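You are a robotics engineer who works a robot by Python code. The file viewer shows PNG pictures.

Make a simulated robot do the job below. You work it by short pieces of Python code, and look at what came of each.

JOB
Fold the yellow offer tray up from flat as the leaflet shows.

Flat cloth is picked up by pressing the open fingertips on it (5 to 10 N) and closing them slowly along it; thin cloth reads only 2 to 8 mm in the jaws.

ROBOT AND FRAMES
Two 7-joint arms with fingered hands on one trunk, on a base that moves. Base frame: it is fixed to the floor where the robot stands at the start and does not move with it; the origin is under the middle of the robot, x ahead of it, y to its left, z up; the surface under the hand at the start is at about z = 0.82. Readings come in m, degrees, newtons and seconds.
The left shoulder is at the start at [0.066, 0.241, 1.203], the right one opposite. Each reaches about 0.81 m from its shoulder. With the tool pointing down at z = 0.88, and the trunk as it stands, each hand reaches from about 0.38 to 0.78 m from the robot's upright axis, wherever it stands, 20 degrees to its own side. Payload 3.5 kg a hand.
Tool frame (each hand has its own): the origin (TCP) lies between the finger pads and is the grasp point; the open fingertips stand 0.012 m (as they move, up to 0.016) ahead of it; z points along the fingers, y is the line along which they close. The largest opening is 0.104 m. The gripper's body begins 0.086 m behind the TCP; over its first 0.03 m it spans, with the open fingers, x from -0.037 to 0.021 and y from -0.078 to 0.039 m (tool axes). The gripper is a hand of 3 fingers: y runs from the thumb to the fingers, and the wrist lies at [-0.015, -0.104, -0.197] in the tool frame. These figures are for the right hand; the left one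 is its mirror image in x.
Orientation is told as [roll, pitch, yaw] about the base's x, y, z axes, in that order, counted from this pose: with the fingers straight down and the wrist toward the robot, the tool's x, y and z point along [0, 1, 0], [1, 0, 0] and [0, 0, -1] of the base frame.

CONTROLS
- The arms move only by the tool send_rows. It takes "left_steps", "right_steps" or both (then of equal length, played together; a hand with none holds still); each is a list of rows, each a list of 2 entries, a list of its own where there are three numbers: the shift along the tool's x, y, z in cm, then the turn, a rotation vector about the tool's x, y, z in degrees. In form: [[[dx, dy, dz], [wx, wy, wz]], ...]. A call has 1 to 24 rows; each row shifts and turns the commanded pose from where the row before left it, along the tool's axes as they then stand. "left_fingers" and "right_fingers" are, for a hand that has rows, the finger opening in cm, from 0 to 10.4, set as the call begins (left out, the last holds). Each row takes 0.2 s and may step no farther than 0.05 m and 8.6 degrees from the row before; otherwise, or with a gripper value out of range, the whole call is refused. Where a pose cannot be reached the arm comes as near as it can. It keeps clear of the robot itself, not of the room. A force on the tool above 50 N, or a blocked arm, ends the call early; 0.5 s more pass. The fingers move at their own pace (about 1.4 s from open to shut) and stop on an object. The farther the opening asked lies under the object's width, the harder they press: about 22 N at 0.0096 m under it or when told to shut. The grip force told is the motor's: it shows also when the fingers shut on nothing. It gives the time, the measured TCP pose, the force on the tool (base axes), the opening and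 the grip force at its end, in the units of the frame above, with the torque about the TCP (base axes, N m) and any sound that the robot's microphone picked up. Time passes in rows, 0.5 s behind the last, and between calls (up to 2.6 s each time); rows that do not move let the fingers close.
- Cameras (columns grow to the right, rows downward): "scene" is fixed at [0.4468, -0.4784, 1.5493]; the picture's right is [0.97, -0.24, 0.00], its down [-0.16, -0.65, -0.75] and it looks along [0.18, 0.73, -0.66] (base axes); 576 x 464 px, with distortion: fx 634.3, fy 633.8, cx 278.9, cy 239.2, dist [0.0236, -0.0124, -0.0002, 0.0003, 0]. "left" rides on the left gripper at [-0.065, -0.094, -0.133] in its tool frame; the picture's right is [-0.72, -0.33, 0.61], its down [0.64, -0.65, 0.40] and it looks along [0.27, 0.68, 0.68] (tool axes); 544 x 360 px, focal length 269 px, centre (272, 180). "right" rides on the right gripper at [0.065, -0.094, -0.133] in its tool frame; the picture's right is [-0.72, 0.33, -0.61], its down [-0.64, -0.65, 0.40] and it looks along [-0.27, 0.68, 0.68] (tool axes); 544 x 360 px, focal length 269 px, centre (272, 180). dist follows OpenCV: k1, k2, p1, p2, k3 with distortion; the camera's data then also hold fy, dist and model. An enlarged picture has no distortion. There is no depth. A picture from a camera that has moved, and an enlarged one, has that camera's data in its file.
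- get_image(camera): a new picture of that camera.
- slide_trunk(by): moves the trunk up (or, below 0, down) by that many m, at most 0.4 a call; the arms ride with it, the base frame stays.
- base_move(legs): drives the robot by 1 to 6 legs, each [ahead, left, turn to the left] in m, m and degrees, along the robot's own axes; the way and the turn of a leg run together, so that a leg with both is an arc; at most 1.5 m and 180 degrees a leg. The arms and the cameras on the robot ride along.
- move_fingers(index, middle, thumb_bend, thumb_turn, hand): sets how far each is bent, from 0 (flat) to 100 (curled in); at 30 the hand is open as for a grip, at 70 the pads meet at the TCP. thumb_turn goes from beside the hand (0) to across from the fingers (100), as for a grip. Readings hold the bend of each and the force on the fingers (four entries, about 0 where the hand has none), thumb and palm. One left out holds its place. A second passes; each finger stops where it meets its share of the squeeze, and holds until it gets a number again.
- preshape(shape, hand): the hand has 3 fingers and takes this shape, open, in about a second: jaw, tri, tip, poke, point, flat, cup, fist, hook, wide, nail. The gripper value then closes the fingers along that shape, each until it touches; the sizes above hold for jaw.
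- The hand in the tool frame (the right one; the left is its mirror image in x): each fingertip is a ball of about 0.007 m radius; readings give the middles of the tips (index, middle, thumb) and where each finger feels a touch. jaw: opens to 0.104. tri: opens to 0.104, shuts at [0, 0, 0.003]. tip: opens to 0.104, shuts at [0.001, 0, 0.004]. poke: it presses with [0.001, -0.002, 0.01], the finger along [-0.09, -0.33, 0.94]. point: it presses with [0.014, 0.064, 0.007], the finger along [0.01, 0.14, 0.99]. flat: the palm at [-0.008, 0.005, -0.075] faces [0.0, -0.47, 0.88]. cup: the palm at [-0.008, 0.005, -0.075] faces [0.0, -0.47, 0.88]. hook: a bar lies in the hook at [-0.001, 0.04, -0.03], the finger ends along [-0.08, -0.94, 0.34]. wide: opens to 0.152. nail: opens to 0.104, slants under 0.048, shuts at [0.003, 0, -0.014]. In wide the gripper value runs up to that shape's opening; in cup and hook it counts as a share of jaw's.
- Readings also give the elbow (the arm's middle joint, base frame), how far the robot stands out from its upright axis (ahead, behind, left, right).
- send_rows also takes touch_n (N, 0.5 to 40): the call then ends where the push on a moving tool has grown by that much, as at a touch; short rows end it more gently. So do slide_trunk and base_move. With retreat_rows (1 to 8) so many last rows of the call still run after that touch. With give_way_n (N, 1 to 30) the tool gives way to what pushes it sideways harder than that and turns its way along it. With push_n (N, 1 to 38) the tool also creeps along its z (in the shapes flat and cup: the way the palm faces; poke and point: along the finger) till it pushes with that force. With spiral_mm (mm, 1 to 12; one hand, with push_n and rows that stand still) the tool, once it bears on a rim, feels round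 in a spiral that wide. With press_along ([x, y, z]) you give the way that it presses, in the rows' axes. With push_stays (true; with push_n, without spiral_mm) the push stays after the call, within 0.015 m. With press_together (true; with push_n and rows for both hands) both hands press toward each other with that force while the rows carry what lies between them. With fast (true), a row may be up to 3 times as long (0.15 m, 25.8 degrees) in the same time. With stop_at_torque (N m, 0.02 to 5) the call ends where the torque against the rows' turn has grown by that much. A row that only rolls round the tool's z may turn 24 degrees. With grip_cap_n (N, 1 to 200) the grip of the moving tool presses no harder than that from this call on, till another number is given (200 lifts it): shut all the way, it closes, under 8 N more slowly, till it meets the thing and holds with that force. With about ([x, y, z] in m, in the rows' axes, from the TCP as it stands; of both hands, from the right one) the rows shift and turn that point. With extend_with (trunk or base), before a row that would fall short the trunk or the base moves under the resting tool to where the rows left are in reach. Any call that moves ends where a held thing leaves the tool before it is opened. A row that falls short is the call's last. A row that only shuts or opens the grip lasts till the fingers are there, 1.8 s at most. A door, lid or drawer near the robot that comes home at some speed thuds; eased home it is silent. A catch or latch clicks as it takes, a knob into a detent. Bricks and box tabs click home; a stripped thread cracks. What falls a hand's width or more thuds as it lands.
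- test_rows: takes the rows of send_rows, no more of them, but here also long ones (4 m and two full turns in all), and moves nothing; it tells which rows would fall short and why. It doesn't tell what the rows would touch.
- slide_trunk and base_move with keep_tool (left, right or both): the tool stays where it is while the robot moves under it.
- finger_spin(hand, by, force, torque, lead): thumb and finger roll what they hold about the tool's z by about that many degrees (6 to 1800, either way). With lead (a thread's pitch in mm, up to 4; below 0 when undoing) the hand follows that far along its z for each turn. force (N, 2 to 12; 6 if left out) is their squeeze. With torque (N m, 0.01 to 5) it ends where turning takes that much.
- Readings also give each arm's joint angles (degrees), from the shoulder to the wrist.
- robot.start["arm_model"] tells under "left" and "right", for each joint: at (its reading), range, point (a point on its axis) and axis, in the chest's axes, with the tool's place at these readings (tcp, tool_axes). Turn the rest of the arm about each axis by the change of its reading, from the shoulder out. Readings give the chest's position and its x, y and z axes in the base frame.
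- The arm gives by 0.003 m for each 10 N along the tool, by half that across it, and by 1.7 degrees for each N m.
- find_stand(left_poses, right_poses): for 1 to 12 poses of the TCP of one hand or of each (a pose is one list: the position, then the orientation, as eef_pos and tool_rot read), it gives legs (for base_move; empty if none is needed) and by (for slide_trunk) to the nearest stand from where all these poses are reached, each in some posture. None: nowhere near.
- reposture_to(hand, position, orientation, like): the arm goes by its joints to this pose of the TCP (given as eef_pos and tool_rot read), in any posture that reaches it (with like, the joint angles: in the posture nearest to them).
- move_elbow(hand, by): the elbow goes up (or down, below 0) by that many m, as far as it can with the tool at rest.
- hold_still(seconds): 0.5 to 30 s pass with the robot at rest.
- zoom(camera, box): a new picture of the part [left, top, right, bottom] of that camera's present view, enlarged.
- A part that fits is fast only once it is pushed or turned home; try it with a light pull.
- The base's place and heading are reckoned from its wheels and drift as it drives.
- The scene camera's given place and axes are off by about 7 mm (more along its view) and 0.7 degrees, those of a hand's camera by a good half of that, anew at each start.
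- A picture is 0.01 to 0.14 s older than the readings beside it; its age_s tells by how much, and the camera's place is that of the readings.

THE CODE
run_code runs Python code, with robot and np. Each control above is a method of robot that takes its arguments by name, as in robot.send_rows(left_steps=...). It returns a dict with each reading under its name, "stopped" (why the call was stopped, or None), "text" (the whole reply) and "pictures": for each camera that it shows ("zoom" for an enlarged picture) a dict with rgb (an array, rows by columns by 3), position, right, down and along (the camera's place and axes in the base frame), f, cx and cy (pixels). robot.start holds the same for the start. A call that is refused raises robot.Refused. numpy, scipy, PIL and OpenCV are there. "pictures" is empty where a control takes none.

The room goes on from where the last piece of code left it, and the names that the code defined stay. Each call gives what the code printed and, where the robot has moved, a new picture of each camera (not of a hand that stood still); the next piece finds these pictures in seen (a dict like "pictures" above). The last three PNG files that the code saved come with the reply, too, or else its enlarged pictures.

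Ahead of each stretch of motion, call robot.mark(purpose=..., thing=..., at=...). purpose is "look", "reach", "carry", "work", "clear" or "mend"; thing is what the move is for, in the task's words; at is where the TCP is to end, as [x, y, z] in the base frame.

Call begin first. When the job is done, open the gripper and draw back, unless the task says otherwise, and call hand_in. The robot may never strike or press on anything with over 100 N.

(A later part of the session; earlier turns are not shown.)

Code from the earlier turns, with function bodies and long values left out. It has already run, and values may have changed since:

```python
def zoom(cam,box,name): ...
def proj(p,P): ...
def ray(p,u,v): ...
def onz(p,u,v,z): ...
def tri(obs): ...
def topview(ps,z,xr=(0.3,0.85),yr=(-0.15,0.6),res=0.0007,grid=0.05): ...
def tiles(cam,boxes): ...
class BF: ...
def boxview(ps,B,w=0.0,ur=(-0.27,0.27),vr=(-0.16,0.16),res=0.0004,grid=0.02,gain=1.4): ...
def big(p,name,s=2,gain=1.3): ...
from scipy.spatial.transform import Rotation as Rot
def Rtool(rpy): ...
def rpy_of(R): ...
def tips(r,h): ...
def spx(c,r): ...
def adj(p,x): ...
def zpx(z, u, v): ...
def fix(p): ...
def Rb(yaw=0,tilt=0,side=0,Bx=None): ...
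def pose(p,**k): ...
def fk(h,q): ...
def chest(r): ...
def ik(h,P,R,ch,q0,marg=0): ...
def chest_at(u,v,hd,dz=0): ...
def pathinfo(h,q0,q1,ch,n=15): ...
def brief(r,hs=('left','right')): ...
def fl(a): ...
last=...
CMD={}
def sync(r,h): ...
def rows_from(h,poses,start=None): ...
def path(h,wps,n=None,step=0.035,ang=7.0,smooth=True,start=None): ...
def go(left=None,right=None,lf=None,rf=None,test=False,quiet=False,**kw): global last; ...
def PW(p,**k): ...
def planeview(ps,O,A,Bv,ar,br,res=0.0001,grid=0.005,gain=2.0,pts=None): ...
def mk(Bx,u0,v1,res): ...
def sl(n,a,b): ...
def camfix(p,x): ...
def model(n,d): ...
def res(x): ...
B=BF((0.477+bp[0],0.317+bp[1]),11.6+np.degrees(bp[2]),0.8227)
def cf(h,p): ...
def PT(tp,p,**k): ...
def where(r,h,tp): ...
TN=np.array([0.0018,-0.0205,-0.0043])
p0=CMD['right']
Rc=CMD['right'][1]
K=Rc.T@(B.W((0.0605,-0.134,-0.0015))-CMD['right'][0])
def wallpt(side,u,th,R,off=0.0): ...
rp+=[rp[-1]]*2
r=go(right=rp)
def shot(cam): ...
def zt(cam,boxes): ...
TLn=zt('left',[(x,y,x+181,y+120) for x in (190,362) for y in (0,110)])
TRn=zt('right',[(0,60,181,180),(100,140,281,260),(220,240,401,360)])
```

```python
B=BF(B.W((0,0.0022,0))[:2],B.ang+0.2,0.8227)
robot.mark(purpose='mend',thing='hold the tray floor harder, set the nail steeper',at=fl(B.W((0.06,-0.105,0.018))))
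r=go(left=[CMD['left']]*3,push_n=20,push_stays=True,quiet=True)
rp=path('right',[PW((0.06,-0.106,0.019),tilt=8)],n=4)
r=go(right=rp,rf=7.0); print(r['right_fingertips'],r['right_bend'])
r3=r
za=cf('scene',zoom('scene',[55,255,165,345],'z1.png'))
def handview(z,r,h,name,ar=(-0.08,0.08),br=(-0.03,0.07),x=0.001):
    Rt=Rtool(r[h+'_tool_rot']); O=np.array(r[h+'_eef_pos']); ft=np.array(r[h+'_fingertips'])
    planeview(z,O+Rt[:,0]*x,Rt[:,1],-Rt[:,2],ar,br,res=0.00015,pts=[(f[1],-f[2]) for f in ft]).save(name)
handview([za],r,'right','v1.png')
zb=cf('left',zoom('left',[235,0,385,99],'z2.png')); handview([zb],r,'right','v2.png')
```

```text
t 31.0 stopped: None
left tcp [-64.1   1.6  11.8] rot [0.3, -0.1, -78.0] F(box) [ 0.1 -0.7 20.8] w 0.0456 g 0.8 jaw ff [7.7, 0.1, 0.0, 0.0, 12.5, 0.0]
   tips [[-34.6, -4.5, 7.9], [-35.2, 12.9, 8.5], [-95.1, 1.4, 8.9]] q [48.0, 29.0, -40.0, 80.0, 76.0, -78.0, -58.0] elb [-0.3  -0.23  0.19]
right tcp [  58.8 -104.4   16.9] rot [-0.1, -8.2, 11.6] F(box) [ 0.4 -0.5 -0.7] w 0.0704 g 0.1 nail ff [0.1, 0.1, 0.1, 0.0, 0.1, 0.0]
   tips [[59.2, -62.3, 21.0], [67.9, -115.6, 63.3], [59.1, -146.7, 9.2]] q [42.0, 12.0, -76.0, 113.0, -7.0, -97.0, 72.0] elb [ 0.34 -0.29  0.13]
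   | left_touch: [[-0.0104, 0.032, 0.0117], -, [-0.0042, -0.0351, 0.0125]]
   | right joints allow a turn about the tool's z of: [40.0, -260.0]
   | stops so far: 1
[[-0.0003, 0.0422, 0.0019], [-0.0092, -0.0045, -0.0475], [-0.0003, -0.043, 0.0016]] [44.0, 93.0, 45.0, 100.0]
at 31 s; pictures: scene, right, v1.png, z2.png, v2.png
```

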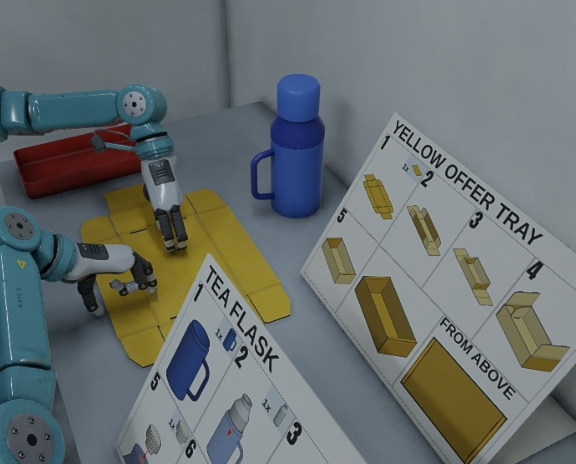

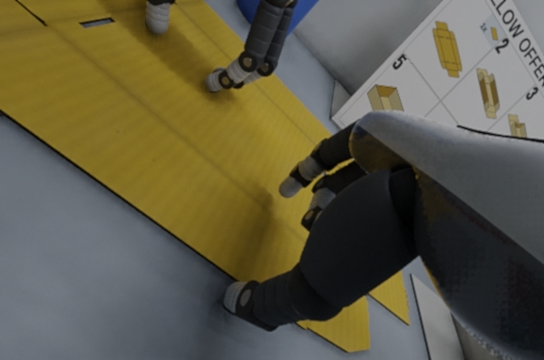

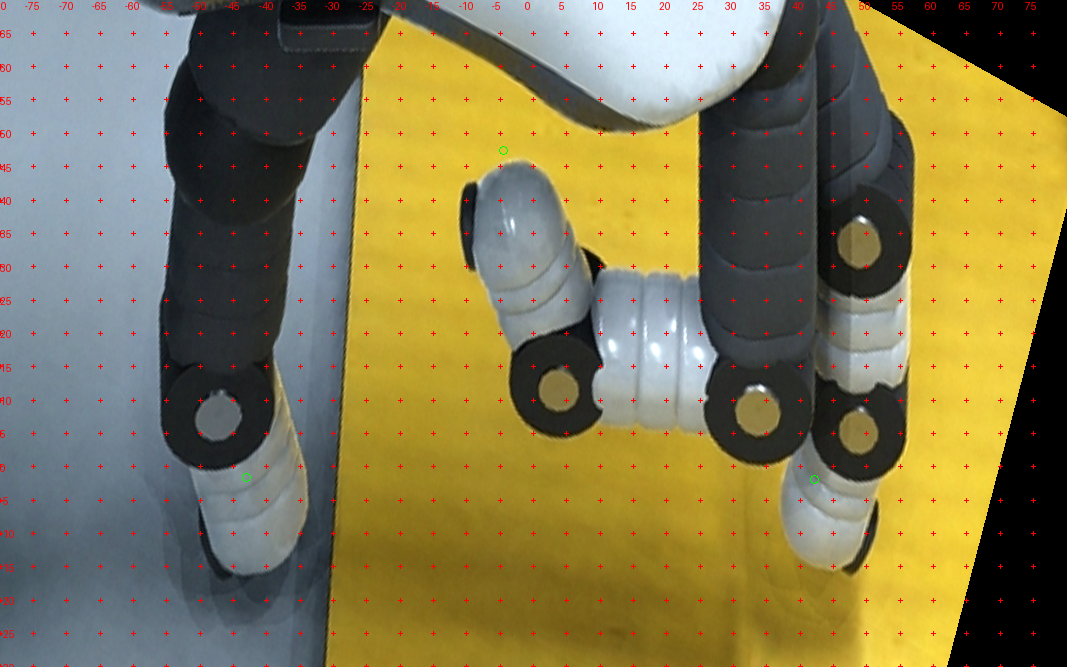

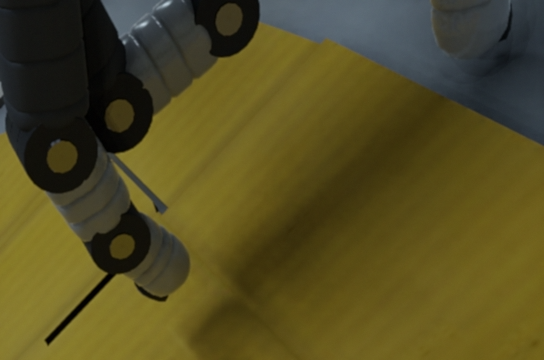

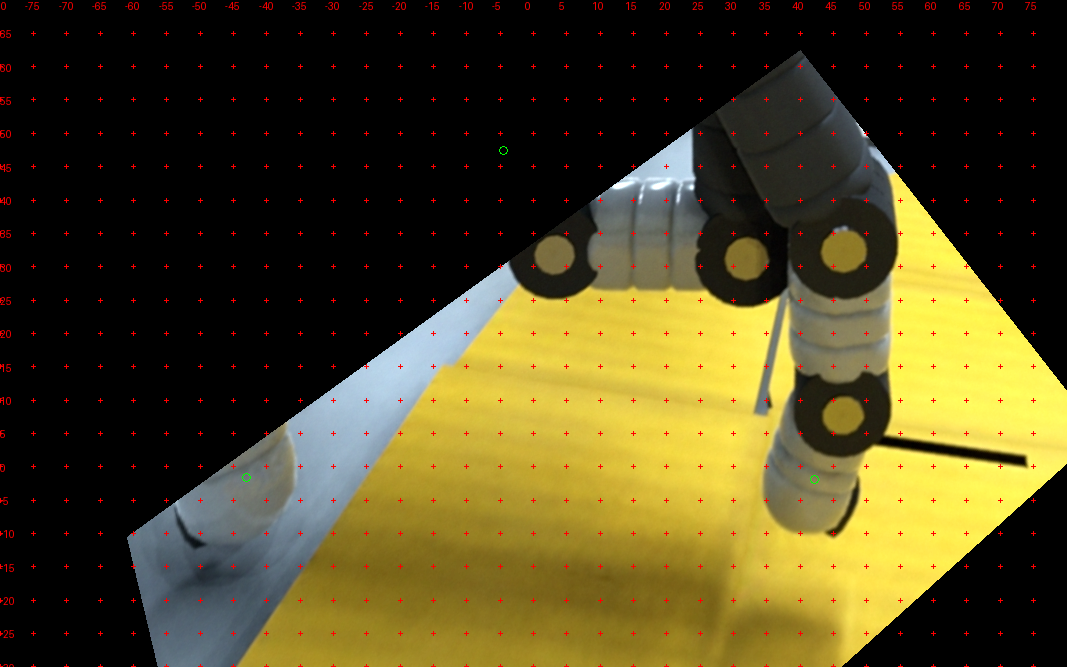

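```python
rp=path('right',[PW((0.06,-0.109,0.018),tilt=8)],n=3)
r=go(right=rp,rf=5.0); print(r['right_fingertips'],r['right_bend'])
za=cf('scene',zoom('scene',[55,255,165,345],'z1.png'))
handview([za],r,'right','v1.png')
zb=cf('left',zoom('left',[235,0,385,99],'z2.png')); handview([zb],r,'right','v2.png')
```

```text
t 32.1 stopped: None
left tcp [-64.1   1.6  11.8] rot [0.3, 0.0, -78.0] F(box) [ 0.1 -0.9 19.4] w 0.0455 g 1.8 jaw ff [7.8, 0.1, 0.1, 0.0, 12.2, 0.0]
   tips [[-34.6, -4.5, 7.9], [-35.2, 12.9, 8.5], [-95.1, 1.4, 9.0]] q [48.0, 29.0, -40.0, 80.0, 76.0, -78.0, -58.0] elb [-0.3  -0.23  0.19]
right tcp [  59.3 -107.6   17.3] rot [-0.1, -8.2, 11.6] F(box) [ 0.4 -0.2 -0.4] w 0.0529 g 1.3 nail ff [0.0, 0.0, 0.0, 0.0, 0.0, 0.1]
   tips [[59.1, -77.7, 32.0], [68.3, -119.1, 64.0], [59.4, -140.7, 24.2]] q [41.0, 12.0, -76.0, 114.0, -8.0, -97.0, 72.0] elb [ 0.34 -0.29  0.14]
   | left_touch: [[-0.0104, 0.0317, 0.0116], -, [-0.0044, -0.0352, 0.0118]]
   | right joints allow a turn about the tool's z of: [40.0, -260.0]
   | stops so far: 1
[[0.0002, 0.0317, -0.0103], [-0.0091, -0.0047, -0.0478], [-0.0002, -0.0318, -0.0116]] [58.0, 93.0, 38.0, 100.0]
at 32 s; pictures: scene, right, v1.png, z2.png, v2.png
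```

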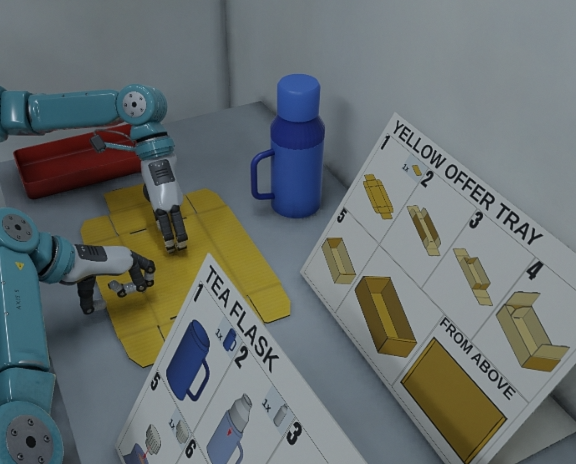

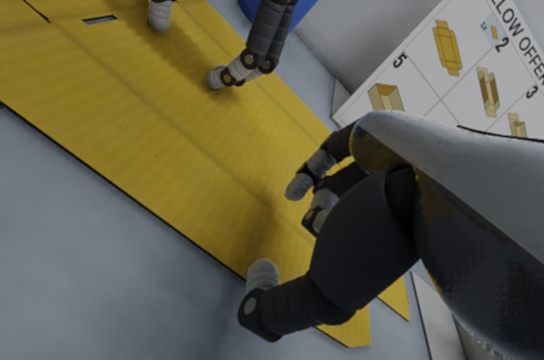

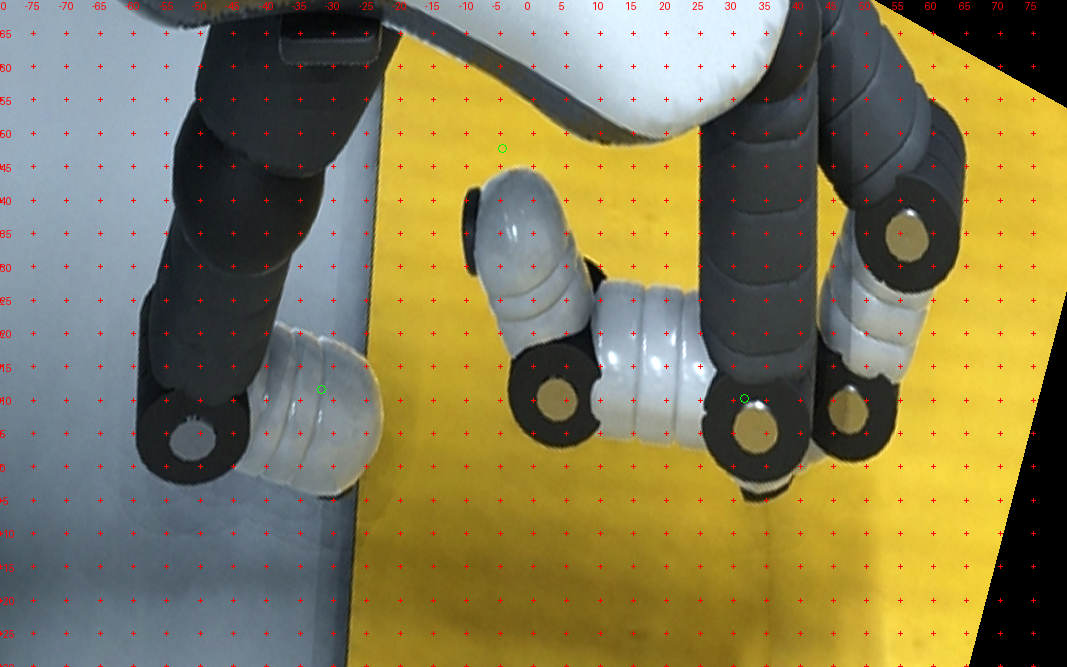

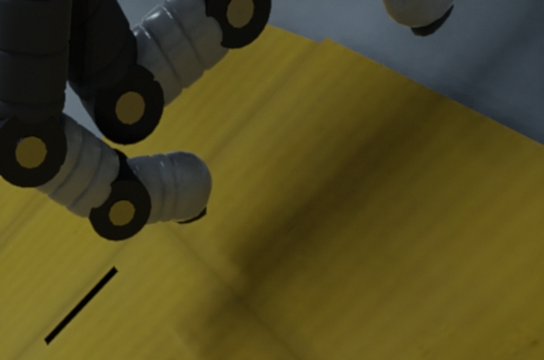

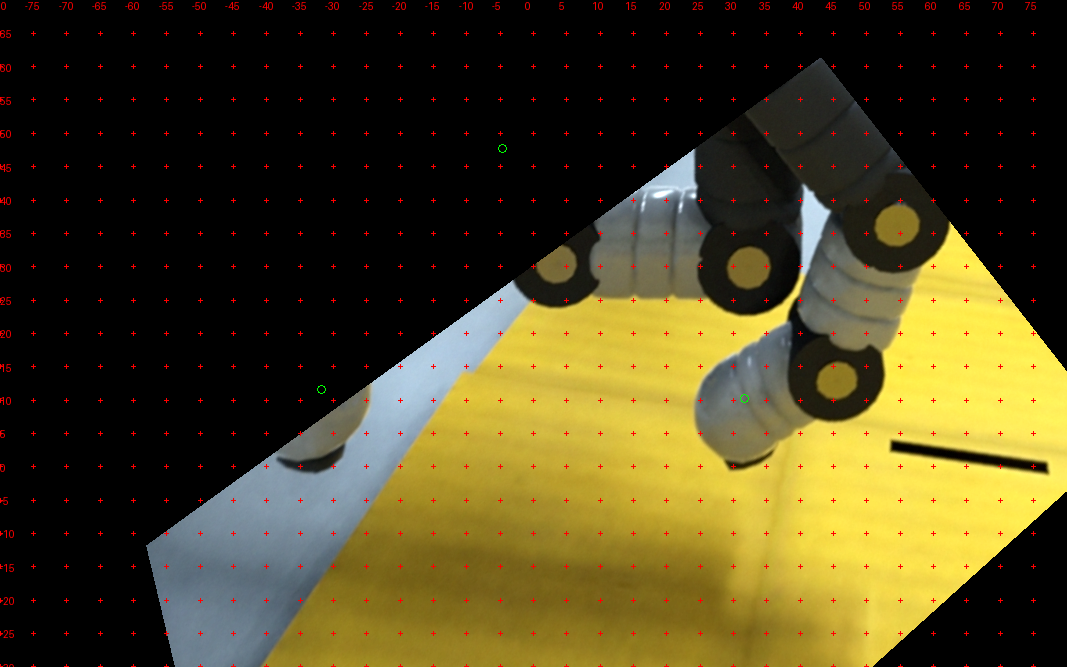

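```python
rp=path('right',[PW((0.06,-0.1045,0.010),tilt=7)],n=3)
r=go(right=rp,rf=5.7,quiet=True); print(r['right_fingertips'],r['right_bend'],r['right_gripper_width'], B.B(tips(r,'right'))*1000)
r=go(right=[CMD['right']]*6,push_n=6); print(r['right_fingertips'],r['right_bend'])
za=cf('scene',zoom('scene',[55,255,165,345],'z1.png'))
handview([za],r,'right','v1.png')
zb=cf('left',zoom('left',[315,0,385,46],'z2.png')); za=zoom('right',[200,240,300,320],'z3.png')
```

```text
[[0.0, 0.036, -0.0071], [-0.0091, -0.0039, -0.0475], [0.0005, -0.0362, -0.0077]] [52.0, 93.0, 38.0, 100.0] 0.057 [[  59.20214591  -68.24074612   21.19519919]
 [  68.26204387 -112.84892492   56.3378888 ]
 [  58.52532979 -139.95992273   12.8674368 ]]
t 34.5 stopped: None
left tcp [-64.1   1.5  11.8] rot [0.3, -0.1, -78.0] F(box) [-0.4 -0.  20.3] w 0.0454 g 2.6 jaw ff [7.7, 0.0, 0.1, 0.0, 11.9, 0.1]
   tips [[-34.6, -4.6, 7.9], [-35.2, 12.8, 8.5], [-95.1, 1.3, 8.9]] q [48.0, 29.0, -40.0, 80.0, 76.0, -78.0, -58.0] elb [-0.3  -0.23  0.19]
right tcp [  58.1 -102.4    2.6] rot [0.1, -6.8, 11.6] F(box) [-0.3 -0.8  4.7] w 0.057 g 0.1 nail ff [0.0, 0.1, 0.0, 0.0, 4.9, 0.0]
   tips [[58.2, -67.5, 13.9], [67.3, -111.9, 49.3], [57.8, -140.3, 8.0]] q [41.0, 12.0, -76.0, 111.0, -6.0, -95.0, 73.0] elb [ 0.34 -0.29  0.14]
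   | left_mean force: [-0.39, 0.26, 19.59]
   | left_touch: [[-0.0094, 0.0319, 0.0122], -, [-0.0037, -0.0352, 0.0122]]
   | right_mean force: [-0.87, -0.39, 2.66]
   | right_touch: [-, -, [-0.0045, -0.0335, 0.0009]]
   | right joints allow a turn about the tool's z of: [40.0, -250.0]
   | stops so far: 1
[[0.0, 0.036, -0.0071], [-0.0091, -0.0039, -0.0475], [0.0003, -0.037, -0.0099]] [52.0, 93.0, 38.0, 100.0]
at 35 s; pictures: scene, right, v1.png, z2.png, z3.png
```

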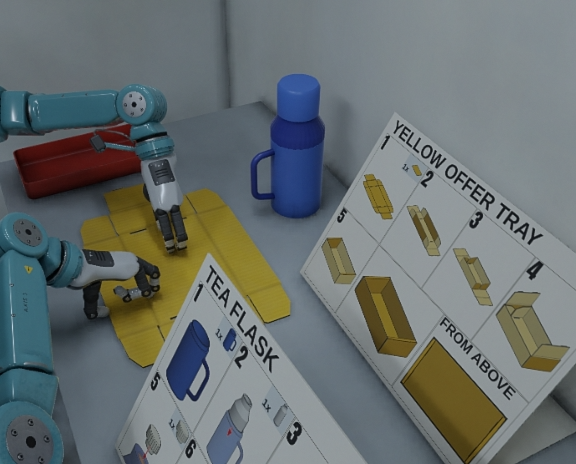

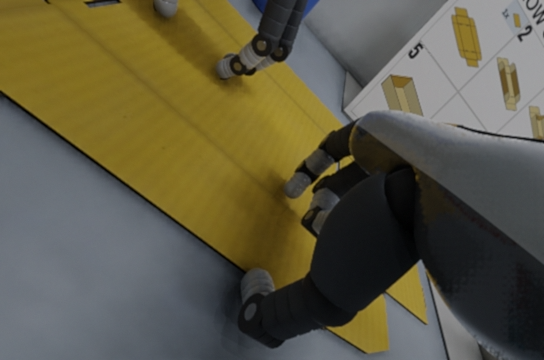

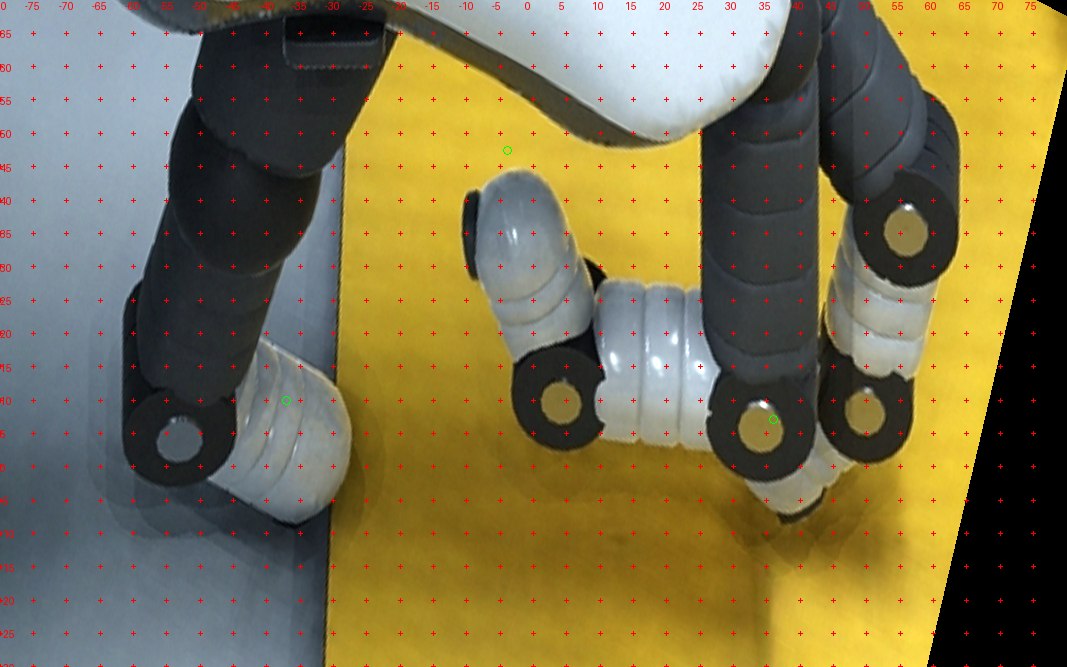

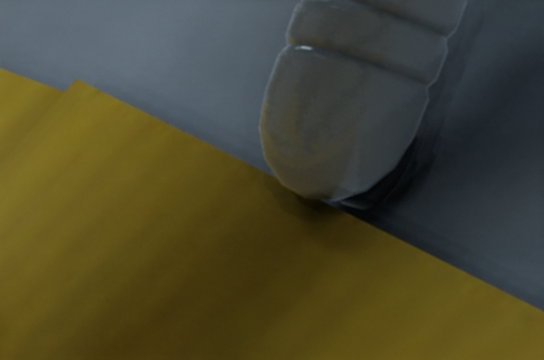

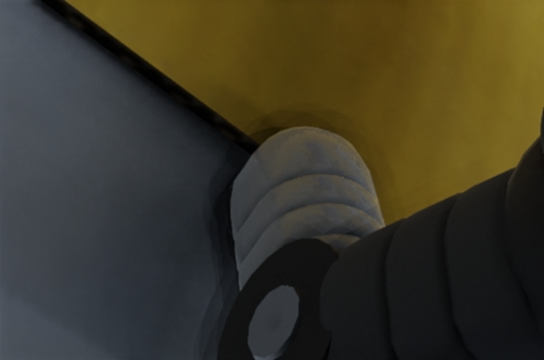

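```python
NC=np.array([-0.0045,-0.0335,0.0009])
robot.mark(purpose='work',thing='slide the thumb nail under the near long wall',at=fl(CMD['right'][0]+B.v*0.0045))
def turn_about(pose,tp,Rw,shift):
    P,R=pose; c=P+R@tp; R2=Rw@R; return (c+shift-R2@tp,R2)
p0=CMD['right']
rp=[turn_about(p0,NC,Rot.from_euler('z',a,degrees=True).as_matrix(),B.v*d) for a,d in ((4,0),(8,0.0003),(12,0.001),(12,0.0022),(12,0.0034),(12,0.0045),(12,0.0045),(12,0.0045))]
r=go(right=rp,push_n=6); print(where(r,'right',NC),r['right_fingertips'])
zb=cf('left',zoom('left',[315,0,385,46],'z2.png')); za=zoom('right',[200,240,300,320],'z3.png')
TLn=zt('left',[(x,y,x+181,y+120) for x in (190,362) for y in (0,110)])
boxview(TLn,B,ur=(-0.12,0.2),vr=(-0.17,-0.04),res=0.00025,grid=0.01).save('tl.png')
```

```text
t 36.3 stopped: None
left tcp [-64.1   1.5  11.8] rot [0.3, -0.1, -78.0] F(box) [-0.4  0.2 19.7] w 0.0454 g 1.9 jaw ff [7.6, 0.0, 0.0, 0.0, 12.0, 0.0]
   tips [[-34.6, -4.6, 7.9], [-35.2, 12.8, 8.5], [-95.1, 1.3, 8.9]] q [48.0, 29.0, -40.0, 80.0, 76.0, -78.0, -58.0] elb [-0.3  -0.23  0.19]
right tcp [  52.  -100.7    2.8] rot [0.1, -6.7, 23.6] F(box) [ 0.9 -3.   6. ] w 0.0572 g 0.1 nail ff [0.0, 0.0, 0.1, 0.0, 6.5, 0.0]
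   tips [[44.8, -66.5, 14.1], [63.0, -108.0, 49.5], [59.1, -137.9, 6.7]] q [44.0, 16.0, -76.0, 112.0, 0.0, -85.0, 65.0] elb [ 0.36 -0.28  0.14]
   | left_mean force: [0.47, -0.27, 18.91]
   | left_touch: [[-0.01, 0.0317, 0.0117], -, [-0.004, -0.0348, 0.0116]]
   | right_mean force: [-3.09, -0.95, 6.19]
   | right_touch: [-, -, [-0.0025, -0.0351, 0.0012]]
   | right joints allow a turn about the tool's z of: [60.0, -240.0]
   | stops so far: 1
[  63.3 -132.2   -2. ] [[0.0, 0.036, -0.0071], [-0.0091, -0.0039, -0.0475], [0.0008, -0.0371, -0.0083]]
at 36 s; pictures: scene, right, z2.png, z3.png, tl.png
```

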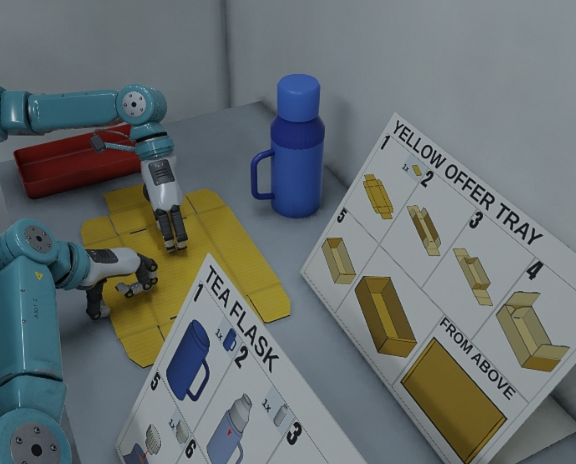

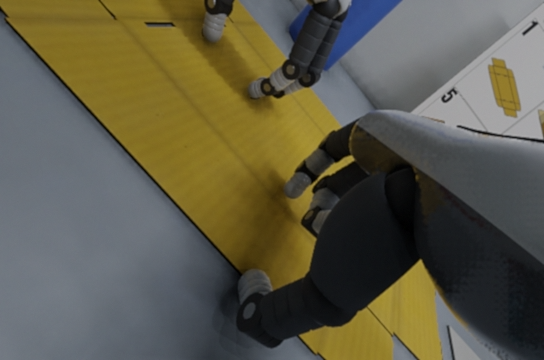

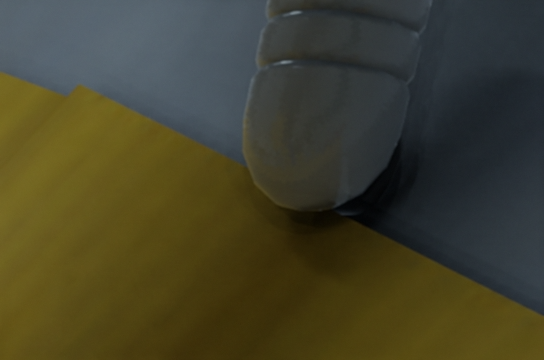

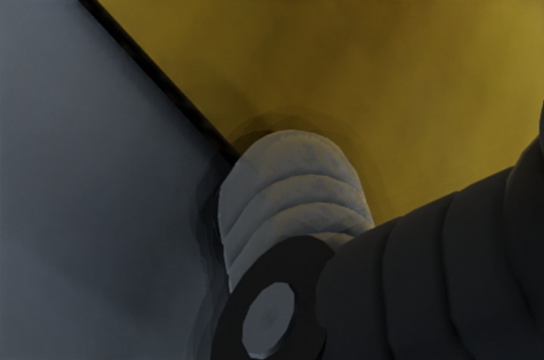

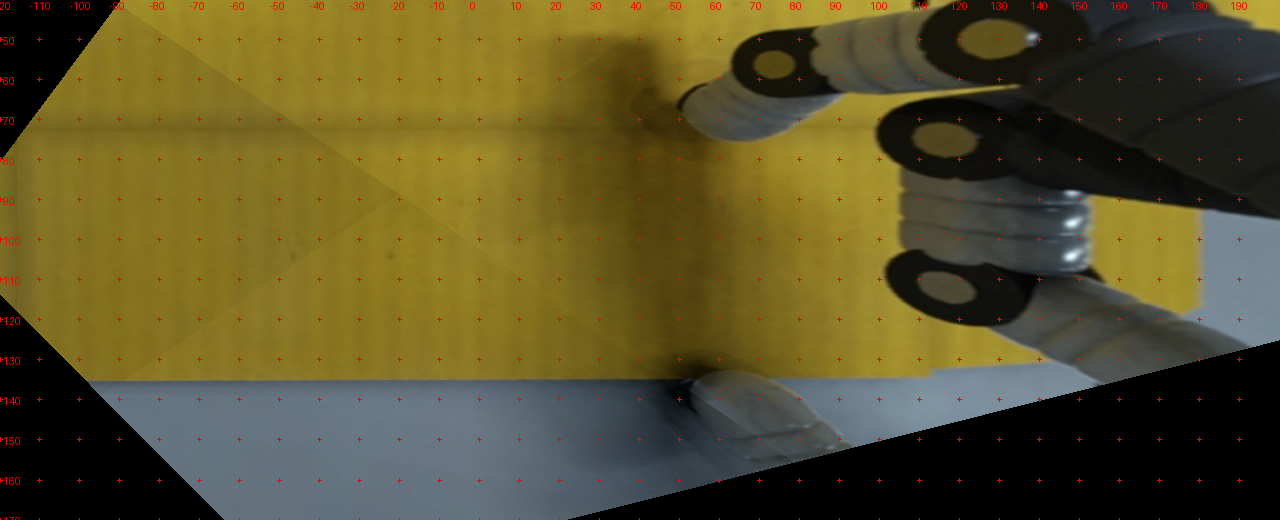

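```python
zb_prev=zb
p0=CMD['right']
rp=[(p0[0]+B.v*d,p0[1]) for d in (0.0008,0.0017,0.0025,0.0025,0.0025,0.0025)]
r=go(right=rp,push_n=6); print(where(r,'right',NC),r['right_fingertips'])
zb=cf('left',zoom('left',[315,0,385,46],'z2.png')); za=zoom('right',[200,240,300,320],'z3.png')
```

```text
t 37.7 stopped: None
left tcp [-64.2   1.6  11.8] rot [0.4, -0.1, -77.9] F(box) [ 0.1  1.1 19.3] w 0.0454 g 1.7 jaw ff [7.4, 0.0, 0.0, 0.1, 11.6, 0.1]
   tips [[-34.7, -4.5, 7.9], [-35.3, 12.9, 8.5], [-95.2, 1.2, 8.9]] q [48.0, 29.0, -40.0, 80.0, 76.0, -78.0, -58.0] elb [-0.3  -0.23  0.19]
right tcp [ 53.6 -98.9   2.6] rot [0.2, -6.6, 23.6] F(box) [ 0.7 -6.3  4.3] w 0.0572 g 0.0 nail ff [0.0, 0.0, 0.0, 0.0, 9.2, 0.0]
   tips [[46.4, -64.7, 13.8], [64.6, -106.1, 49.3], [61.9, -137.1, 6.1]] q [44.0, 16.0, -76.0, 112.0, 0.0, -85.0, 65.0] elb [ 0.36 -0.28  0.14]
   | left_mean force: [0.59, 0.15, 19.06]
   | left_touch: [[-0.0101, 0.0322, 0.0127], -, [-0.004, -0.0344, 0.012]]
   | right_mean force: [-6.39, -1.69, 5.49]
   | right_touch: [-, -, [-0.0021, -0.0356, 0.0006]]
   | right joints allow a turn about the tool's z of: [60.0, -240.0]
   | stops so far: 1
[  64.9 -130.4   -2.2] [[0.0, 0.036, -0.0071], [-0.0091, -0.0039, -0.0475], [-0.0001, -0.0384, -0.008]]
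at 38 s; pictures: scene, z2.png, z3.png
```

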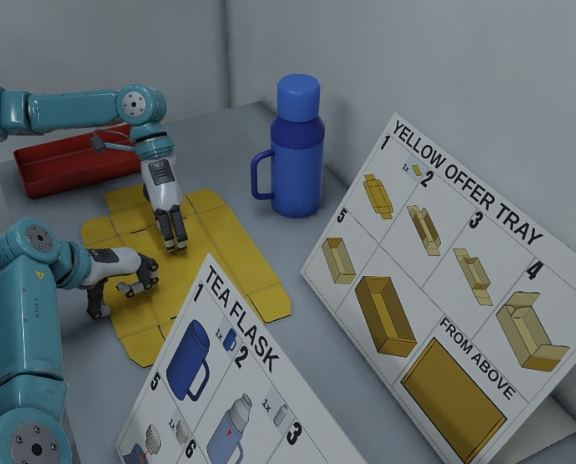

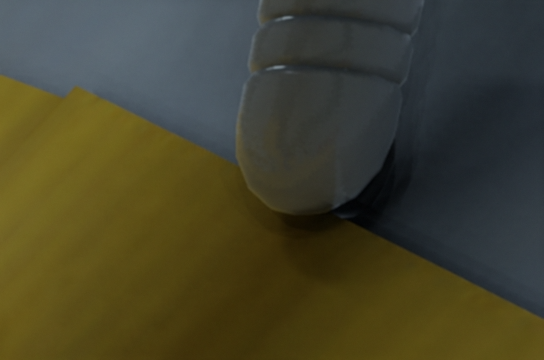

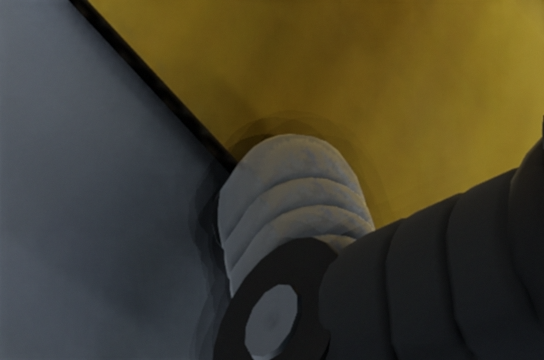

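```python
NC0=np.array([-0.004,-0.0336,0.003])
p0=CMD['right']; c0=B.B(p0[0]+p0[1]@NC0); print(c0)
def arc_pose(p0,tp,hinge,axis,th,rot,dr=0.0,extra=np.zeros(3)):
    """tool point tp turns by th about the hinge line; the hand itself turns by rot"""
    c=p0[0]+p0[1]@tp+extra; rel=c-hinge; ax=axis*(rel@axis); rad=rel-ax
    rad=rad*(1+dr/np.linalg.norm(rad))
    c2=hinge+ax+Rot.from_rotvec(axis*np.radians(th)).apply(rad)-extra
    R2=Rot.from_rotvec(axis*np.radians(rot)).as_matrix()@p0[1]
    return (c2-R2@tp,R2)
Hn=B.W((0,-0.0715,0)); ex=B.v*0.001-B.w*0.0016
robot.mark(purpose='work',thing='fold up the near long wall',at=fl(B.W((0.055,-0.02,0.06))))
pn0=p0
rp=[arc_pose(p0,NC0,Hn,-B.u,th,0.3*th,extra=ex) for th in (4,10,18,27,36,45)]
r=go(right=rp); print(where(r,'right',NC0),r['right_fingertips'])
zb=cf('left',zoom('left',[250,0,400,100],'z2.png')); za=zoom('right',[150,190,330,340],'z3.png')
```

```text
[ 0.06438299 -0.13038511 -0.00425586]
t 39.4 stopped: None
left tcp [-64.3   2.4  11.8] rot [0.4, -0.1, -77.9] F(box) [ 0.4  1.4 19.3] w 0.0454 g 1.9 jaw ff [7.5, 0.0, 0.0, 0.1, 12.1, 0.0]
   tips [[-34.7, -3.7, 7.9], [-35.3, 13.7, 8.5], [-95.2, 2.0, 8.9]] q [48.0, 29.0, -40.0, 80.0, 76.0, -78.0, -58.0] elb [-0.3  -0.23  0.19]
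right tcp [ 53.  -83.5  36.3] rot [2.9, 6.0, 23.6] F(box) [ 0.   0.2 -0.8] w 0.057 g 0.0 nail ff [0.0, 0.0, 0.0, 0.1, 0.0, 0.1]
   tips [[45.8, -47.6, 39.6], [64.1, -80.1, 83.4], [60.5, -117.2, 48.2]] q [50.0, 12.0, -66.0, 107.0, 20.0, -92.0, 58.0] elb [ 0.35 -0.25  0.17]
   | left_touch: [[-0.0085, 0.0316, 0.0117], -, [-0.0033, -0.0353, 0.0125]]
   | right joints allow a turn about the tool's z of: [40.0, -160.0]
   | stops so far: 1
[  63.8 -115.7   36.6] [[0.0, 0.036, -0.0071], [-0.0091, -0.0039, -0.0475], [0.0001, -0.0356, -0.0082]]
at 39 s; pictures: scene, right, z2.png, z3.png
```

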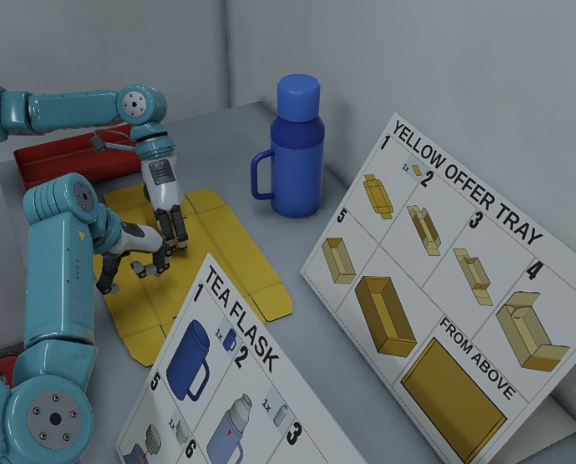

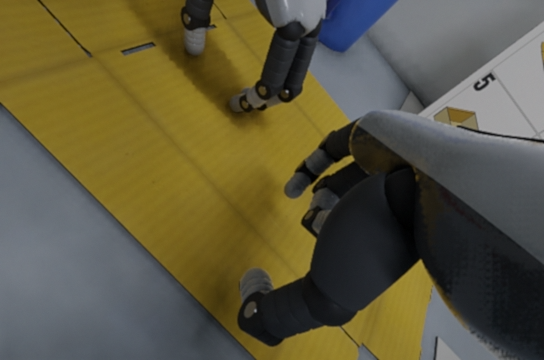

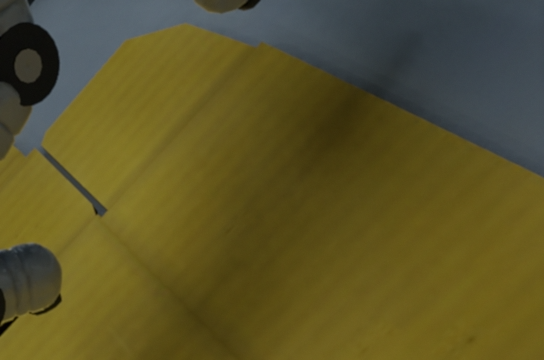

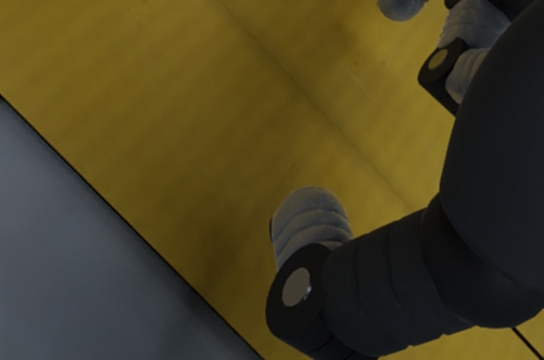

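```python
TLn=zt('left',[(x,y,x+181,y+120) for x in (190,362) for y in (0,115,235)])
boxview(TLn,B,ur=(-0.14,0.2),vr=(-0.16,0.06),res=0.00028,grid=0.01).save('tl.png')
TRn=zt('right',[(0,0,181,120),(0,60,181,180),(100,0,281,120),(100,120,281,240),(120,240,301,360),(270,240,451,360)])
boxview(TRn,B,ur=(-0.14,0.2),vr=(-0.16,0.06),res=0.00028,grid=0.01).save('tr.png')
a=zoom('scene',[90,290,190,375],'z1.png')
```

```text
at 39 s; pictures: tl.png, tr.png, z1.png
```

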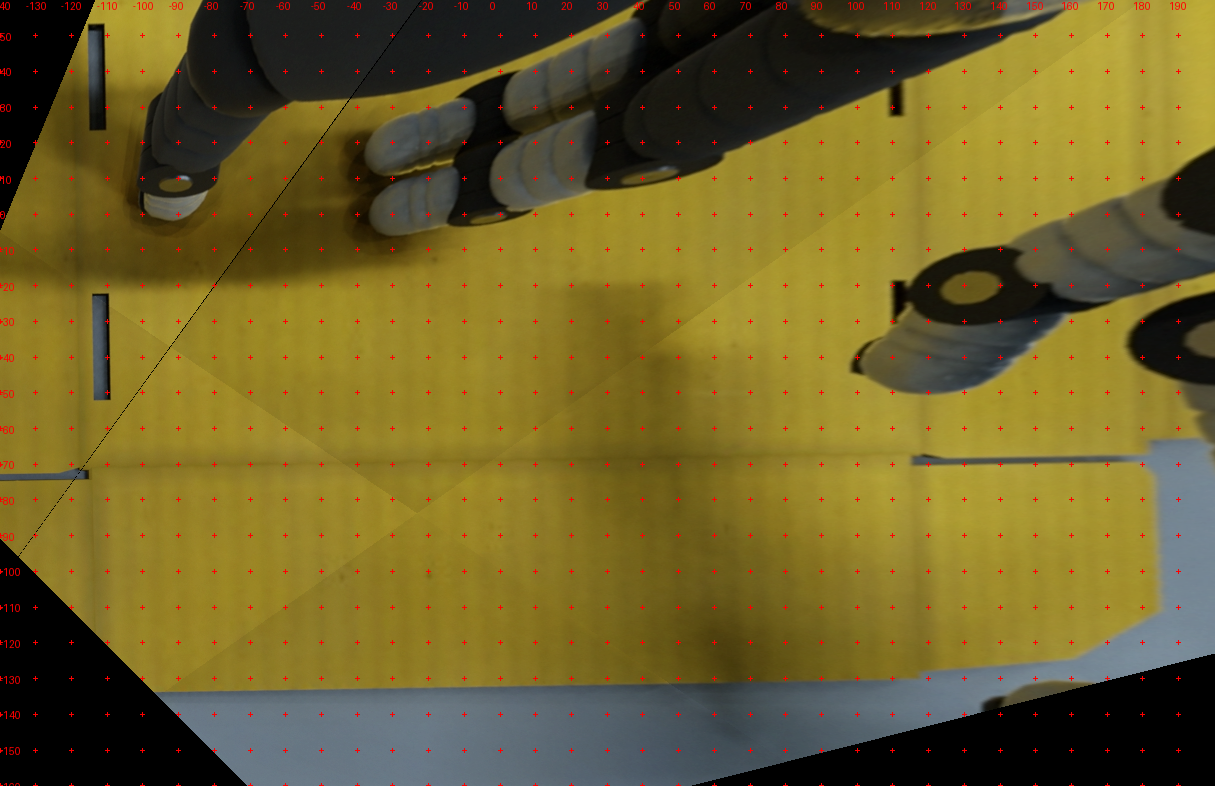

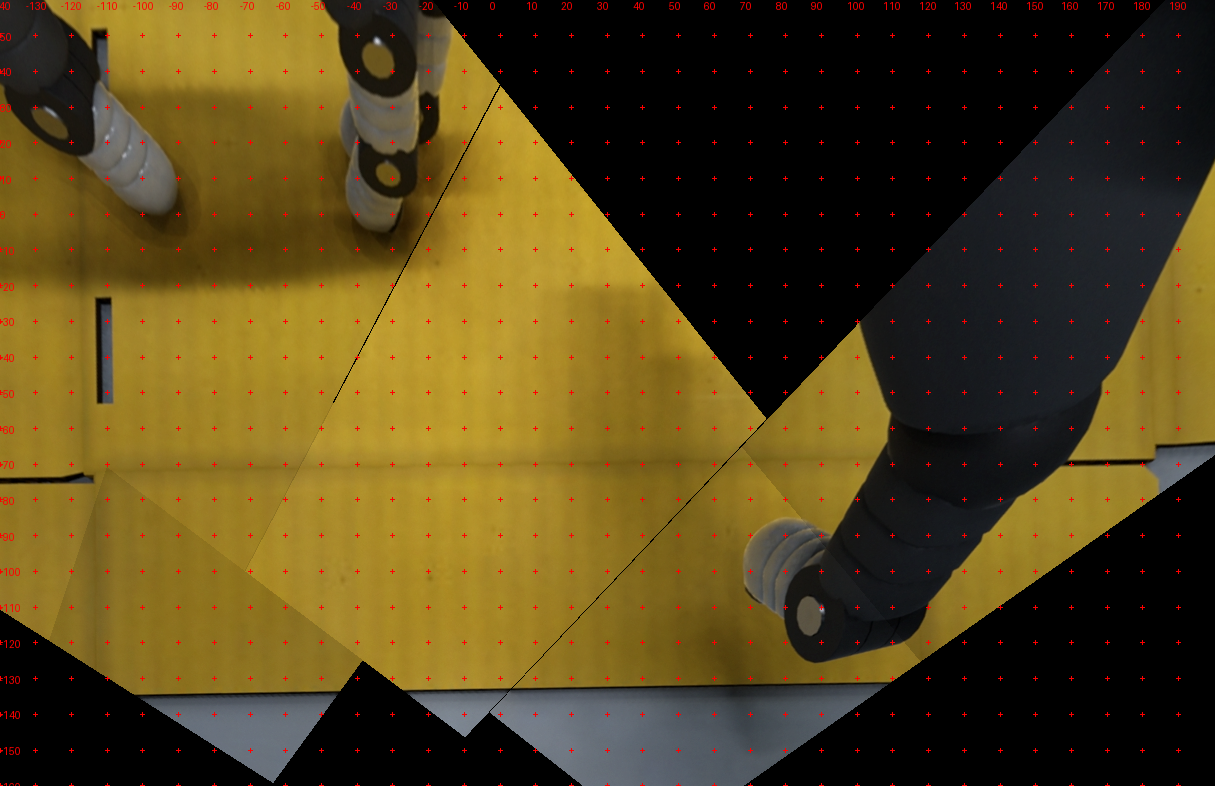

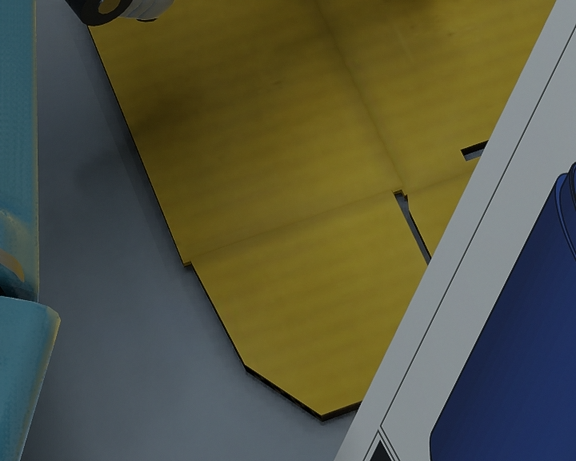

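```python
B=BF(B.W((0,0.0018,0))[:2],B.ang+0.9,0.8227); print(B.c,B.ang)
sync(last,'right')
robot.mark(purpose='mend',thing='take the blank with the pads to drag it to the table edge',at=fl(B.W((-0.045,0,0.0))))
lp=path('left',[PW((-0.060,0,0.024),yaw=-90),PW((-0.045,0,0.026),yaw=-90)],n=6)
rp=path('right',[PW((0.085,-0.125,0.04),tilt=20)],n=6)
r=go(lp,rp,lf=10.4,rf=5.2,quiet=True)
r=robot.preshape(shape='wide',hand='left'); last=r; brief(r); print(r['left_fingertips'],r['right_fingertips'])
```

```text
[0.47740227 0.31775335 0.8227    ] 12.542092430036034
t 41.9 stopped: None
left tcp [-46.9  -2.3  14.7] rot [-0.3, 0.1, -77.4] F(box) [0.2 0.4 0.5] w 0.1499 g 0.0 wide ff [0.0, 0.1, 0.1, 0.0, 0.1, 0.0]
   tips [[35.1, -8.1, 28.5], [33.0, 8.6, 25.0], [-129.1, -3.5, 29.0]] q [48.0, 27.0, -40.0, 82.0, 74.0, -78.0, -55.0] elb [-0.29 -0.22  0.18]
right tcp [  84.1 -123.8   40. ] rot [-0.1, -19.8, 12.5] F(box) [-0.5 -0.2 -0.1] w 0.0517 g 0.1 nail ff [0.0, 0.1, 0.0, 0.0, 0.0, 0.0]
   tips [[84.0, -96.0, 61.8], [93.1, -143.6, 83.4], [84.2, -160.0, 39.7]] q [40.0, 19.0, -83.0, 124.0, -21.0, -98.0, 76.0] elb [ 0.38 -0.31  0.13]
   | stops so far: 1
[[-0.006, 0.0819, -0.0139], [0.0107, 0.0799, -0.0105], [-0.0012, -0.0823, -0.0142]] [[0.0001, 0.0336, -0.0111], [-0.0091, -0.0039, -0.0475], [-0.0002, -0.0341, -0.012]]
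at 42 s; pictures: scene, right, left
```

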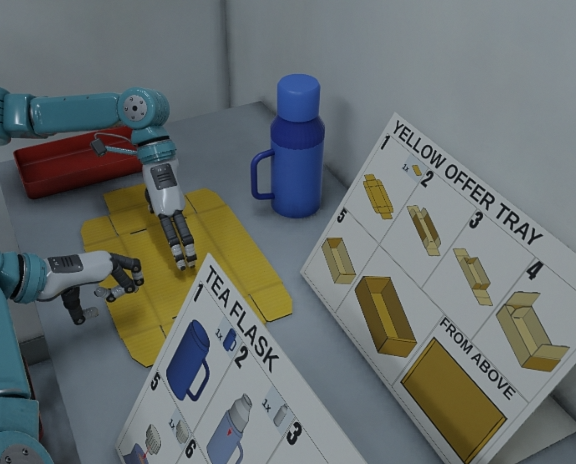

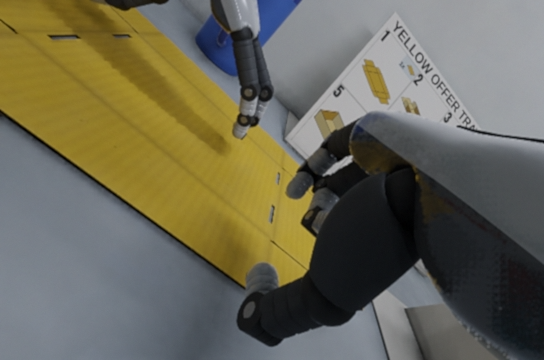

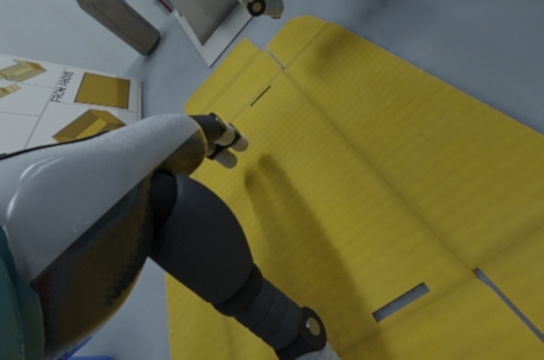

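```python
sync(last,'left')
robot.mark(purpose='reach',thing='tray floor',at=fl(B.W((-0.045,-0.002,-0.006))))
lp=path('left',[PW((-0.045,-0.002,-0.002),yaw=-90,tilt=1.0)],n=3); lp+=[lp[-1]]*4
r=go(left=lp,push_n=7); print(r['left_fingertips'])
TLn=zt('left',[(x,y,x+181,y+120) for x in (190,362) for y in (0,115,235)])
boxview(TLn,B,ur=(-0.14,0.2),vr=(-0.25,0.0),res=0.0003,grid=0.01).save('tl.png')
TRn=zt('right',[(x,y,x+181,y+120) for x in (0,150) for y in (0,120,240)])
boxview(TRn,B,ur=(-0.14,0.2),vr=(-0.25,0.0),res=0.0003,grid=0.01).save('tr.png')
sN=shot('scene'); boxview([sN],B,ur=(-0.45,0.45),vr=(-0.3,0.25),res=0.0008).save('ts.png')
```

```text
t 43.8 stopped: None
left tcp [-44.4  -1.   -7.6] rot [0.2, -1.1, -77.6] F(box) [-0.4  0.5  8.6] w 0.1521 g 0.1 wide ff [0.0, 3.5, 0.0, 0.0, 4.5, 0.0]
   tips [[37.2, -7.2, 7.8], [38.7, 9.5, 7.4], [-127.8, -0.7, 5.3]] q [46.0, 26.0, -40.0, 78.0, 74.0, -76.0, -59.0] elb [-0.29 -0.23  0.18]
right tcp [  84.1 -124.2   39.9] rot [-0.1, -19.8, 12.5] F(box) [-0.3  0.1 -1.1] w 0.0517 g 0.0 nail ff [0.0, 0.0, 0.1, 0.1, 0.0, 0.0]
   tips [[84.0, -96.4, 61.7], [93.1, -144.0, 83.3], [84.2, -160.4, 39.6]] q [40.0, 19.0, -83.0, 124.0, -21.0, -98.0, 76.0] elb [ 0.38 -0.31  0.13]
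   | left_mean force: [-0.64, 1.31, 7.92]
   | left_touch: [-, [0.0099, 0.0881, -0.0062], [0.0, -0.0842, -0.009]]
   | right_mean force: [0.43, 0.17, -0.08]
   | left joints allow a turn about the tool's z of: [70.0, -170.0]
   | stops so far: 1
[[-0.006, 0.0819, -0.0139], [0.0107, 0.0834, -0.0134], [0.0001, -0.0831, -0.0145]]
at 44 s; pictures: scene, left, tl.png, tr.png, ts.png
```

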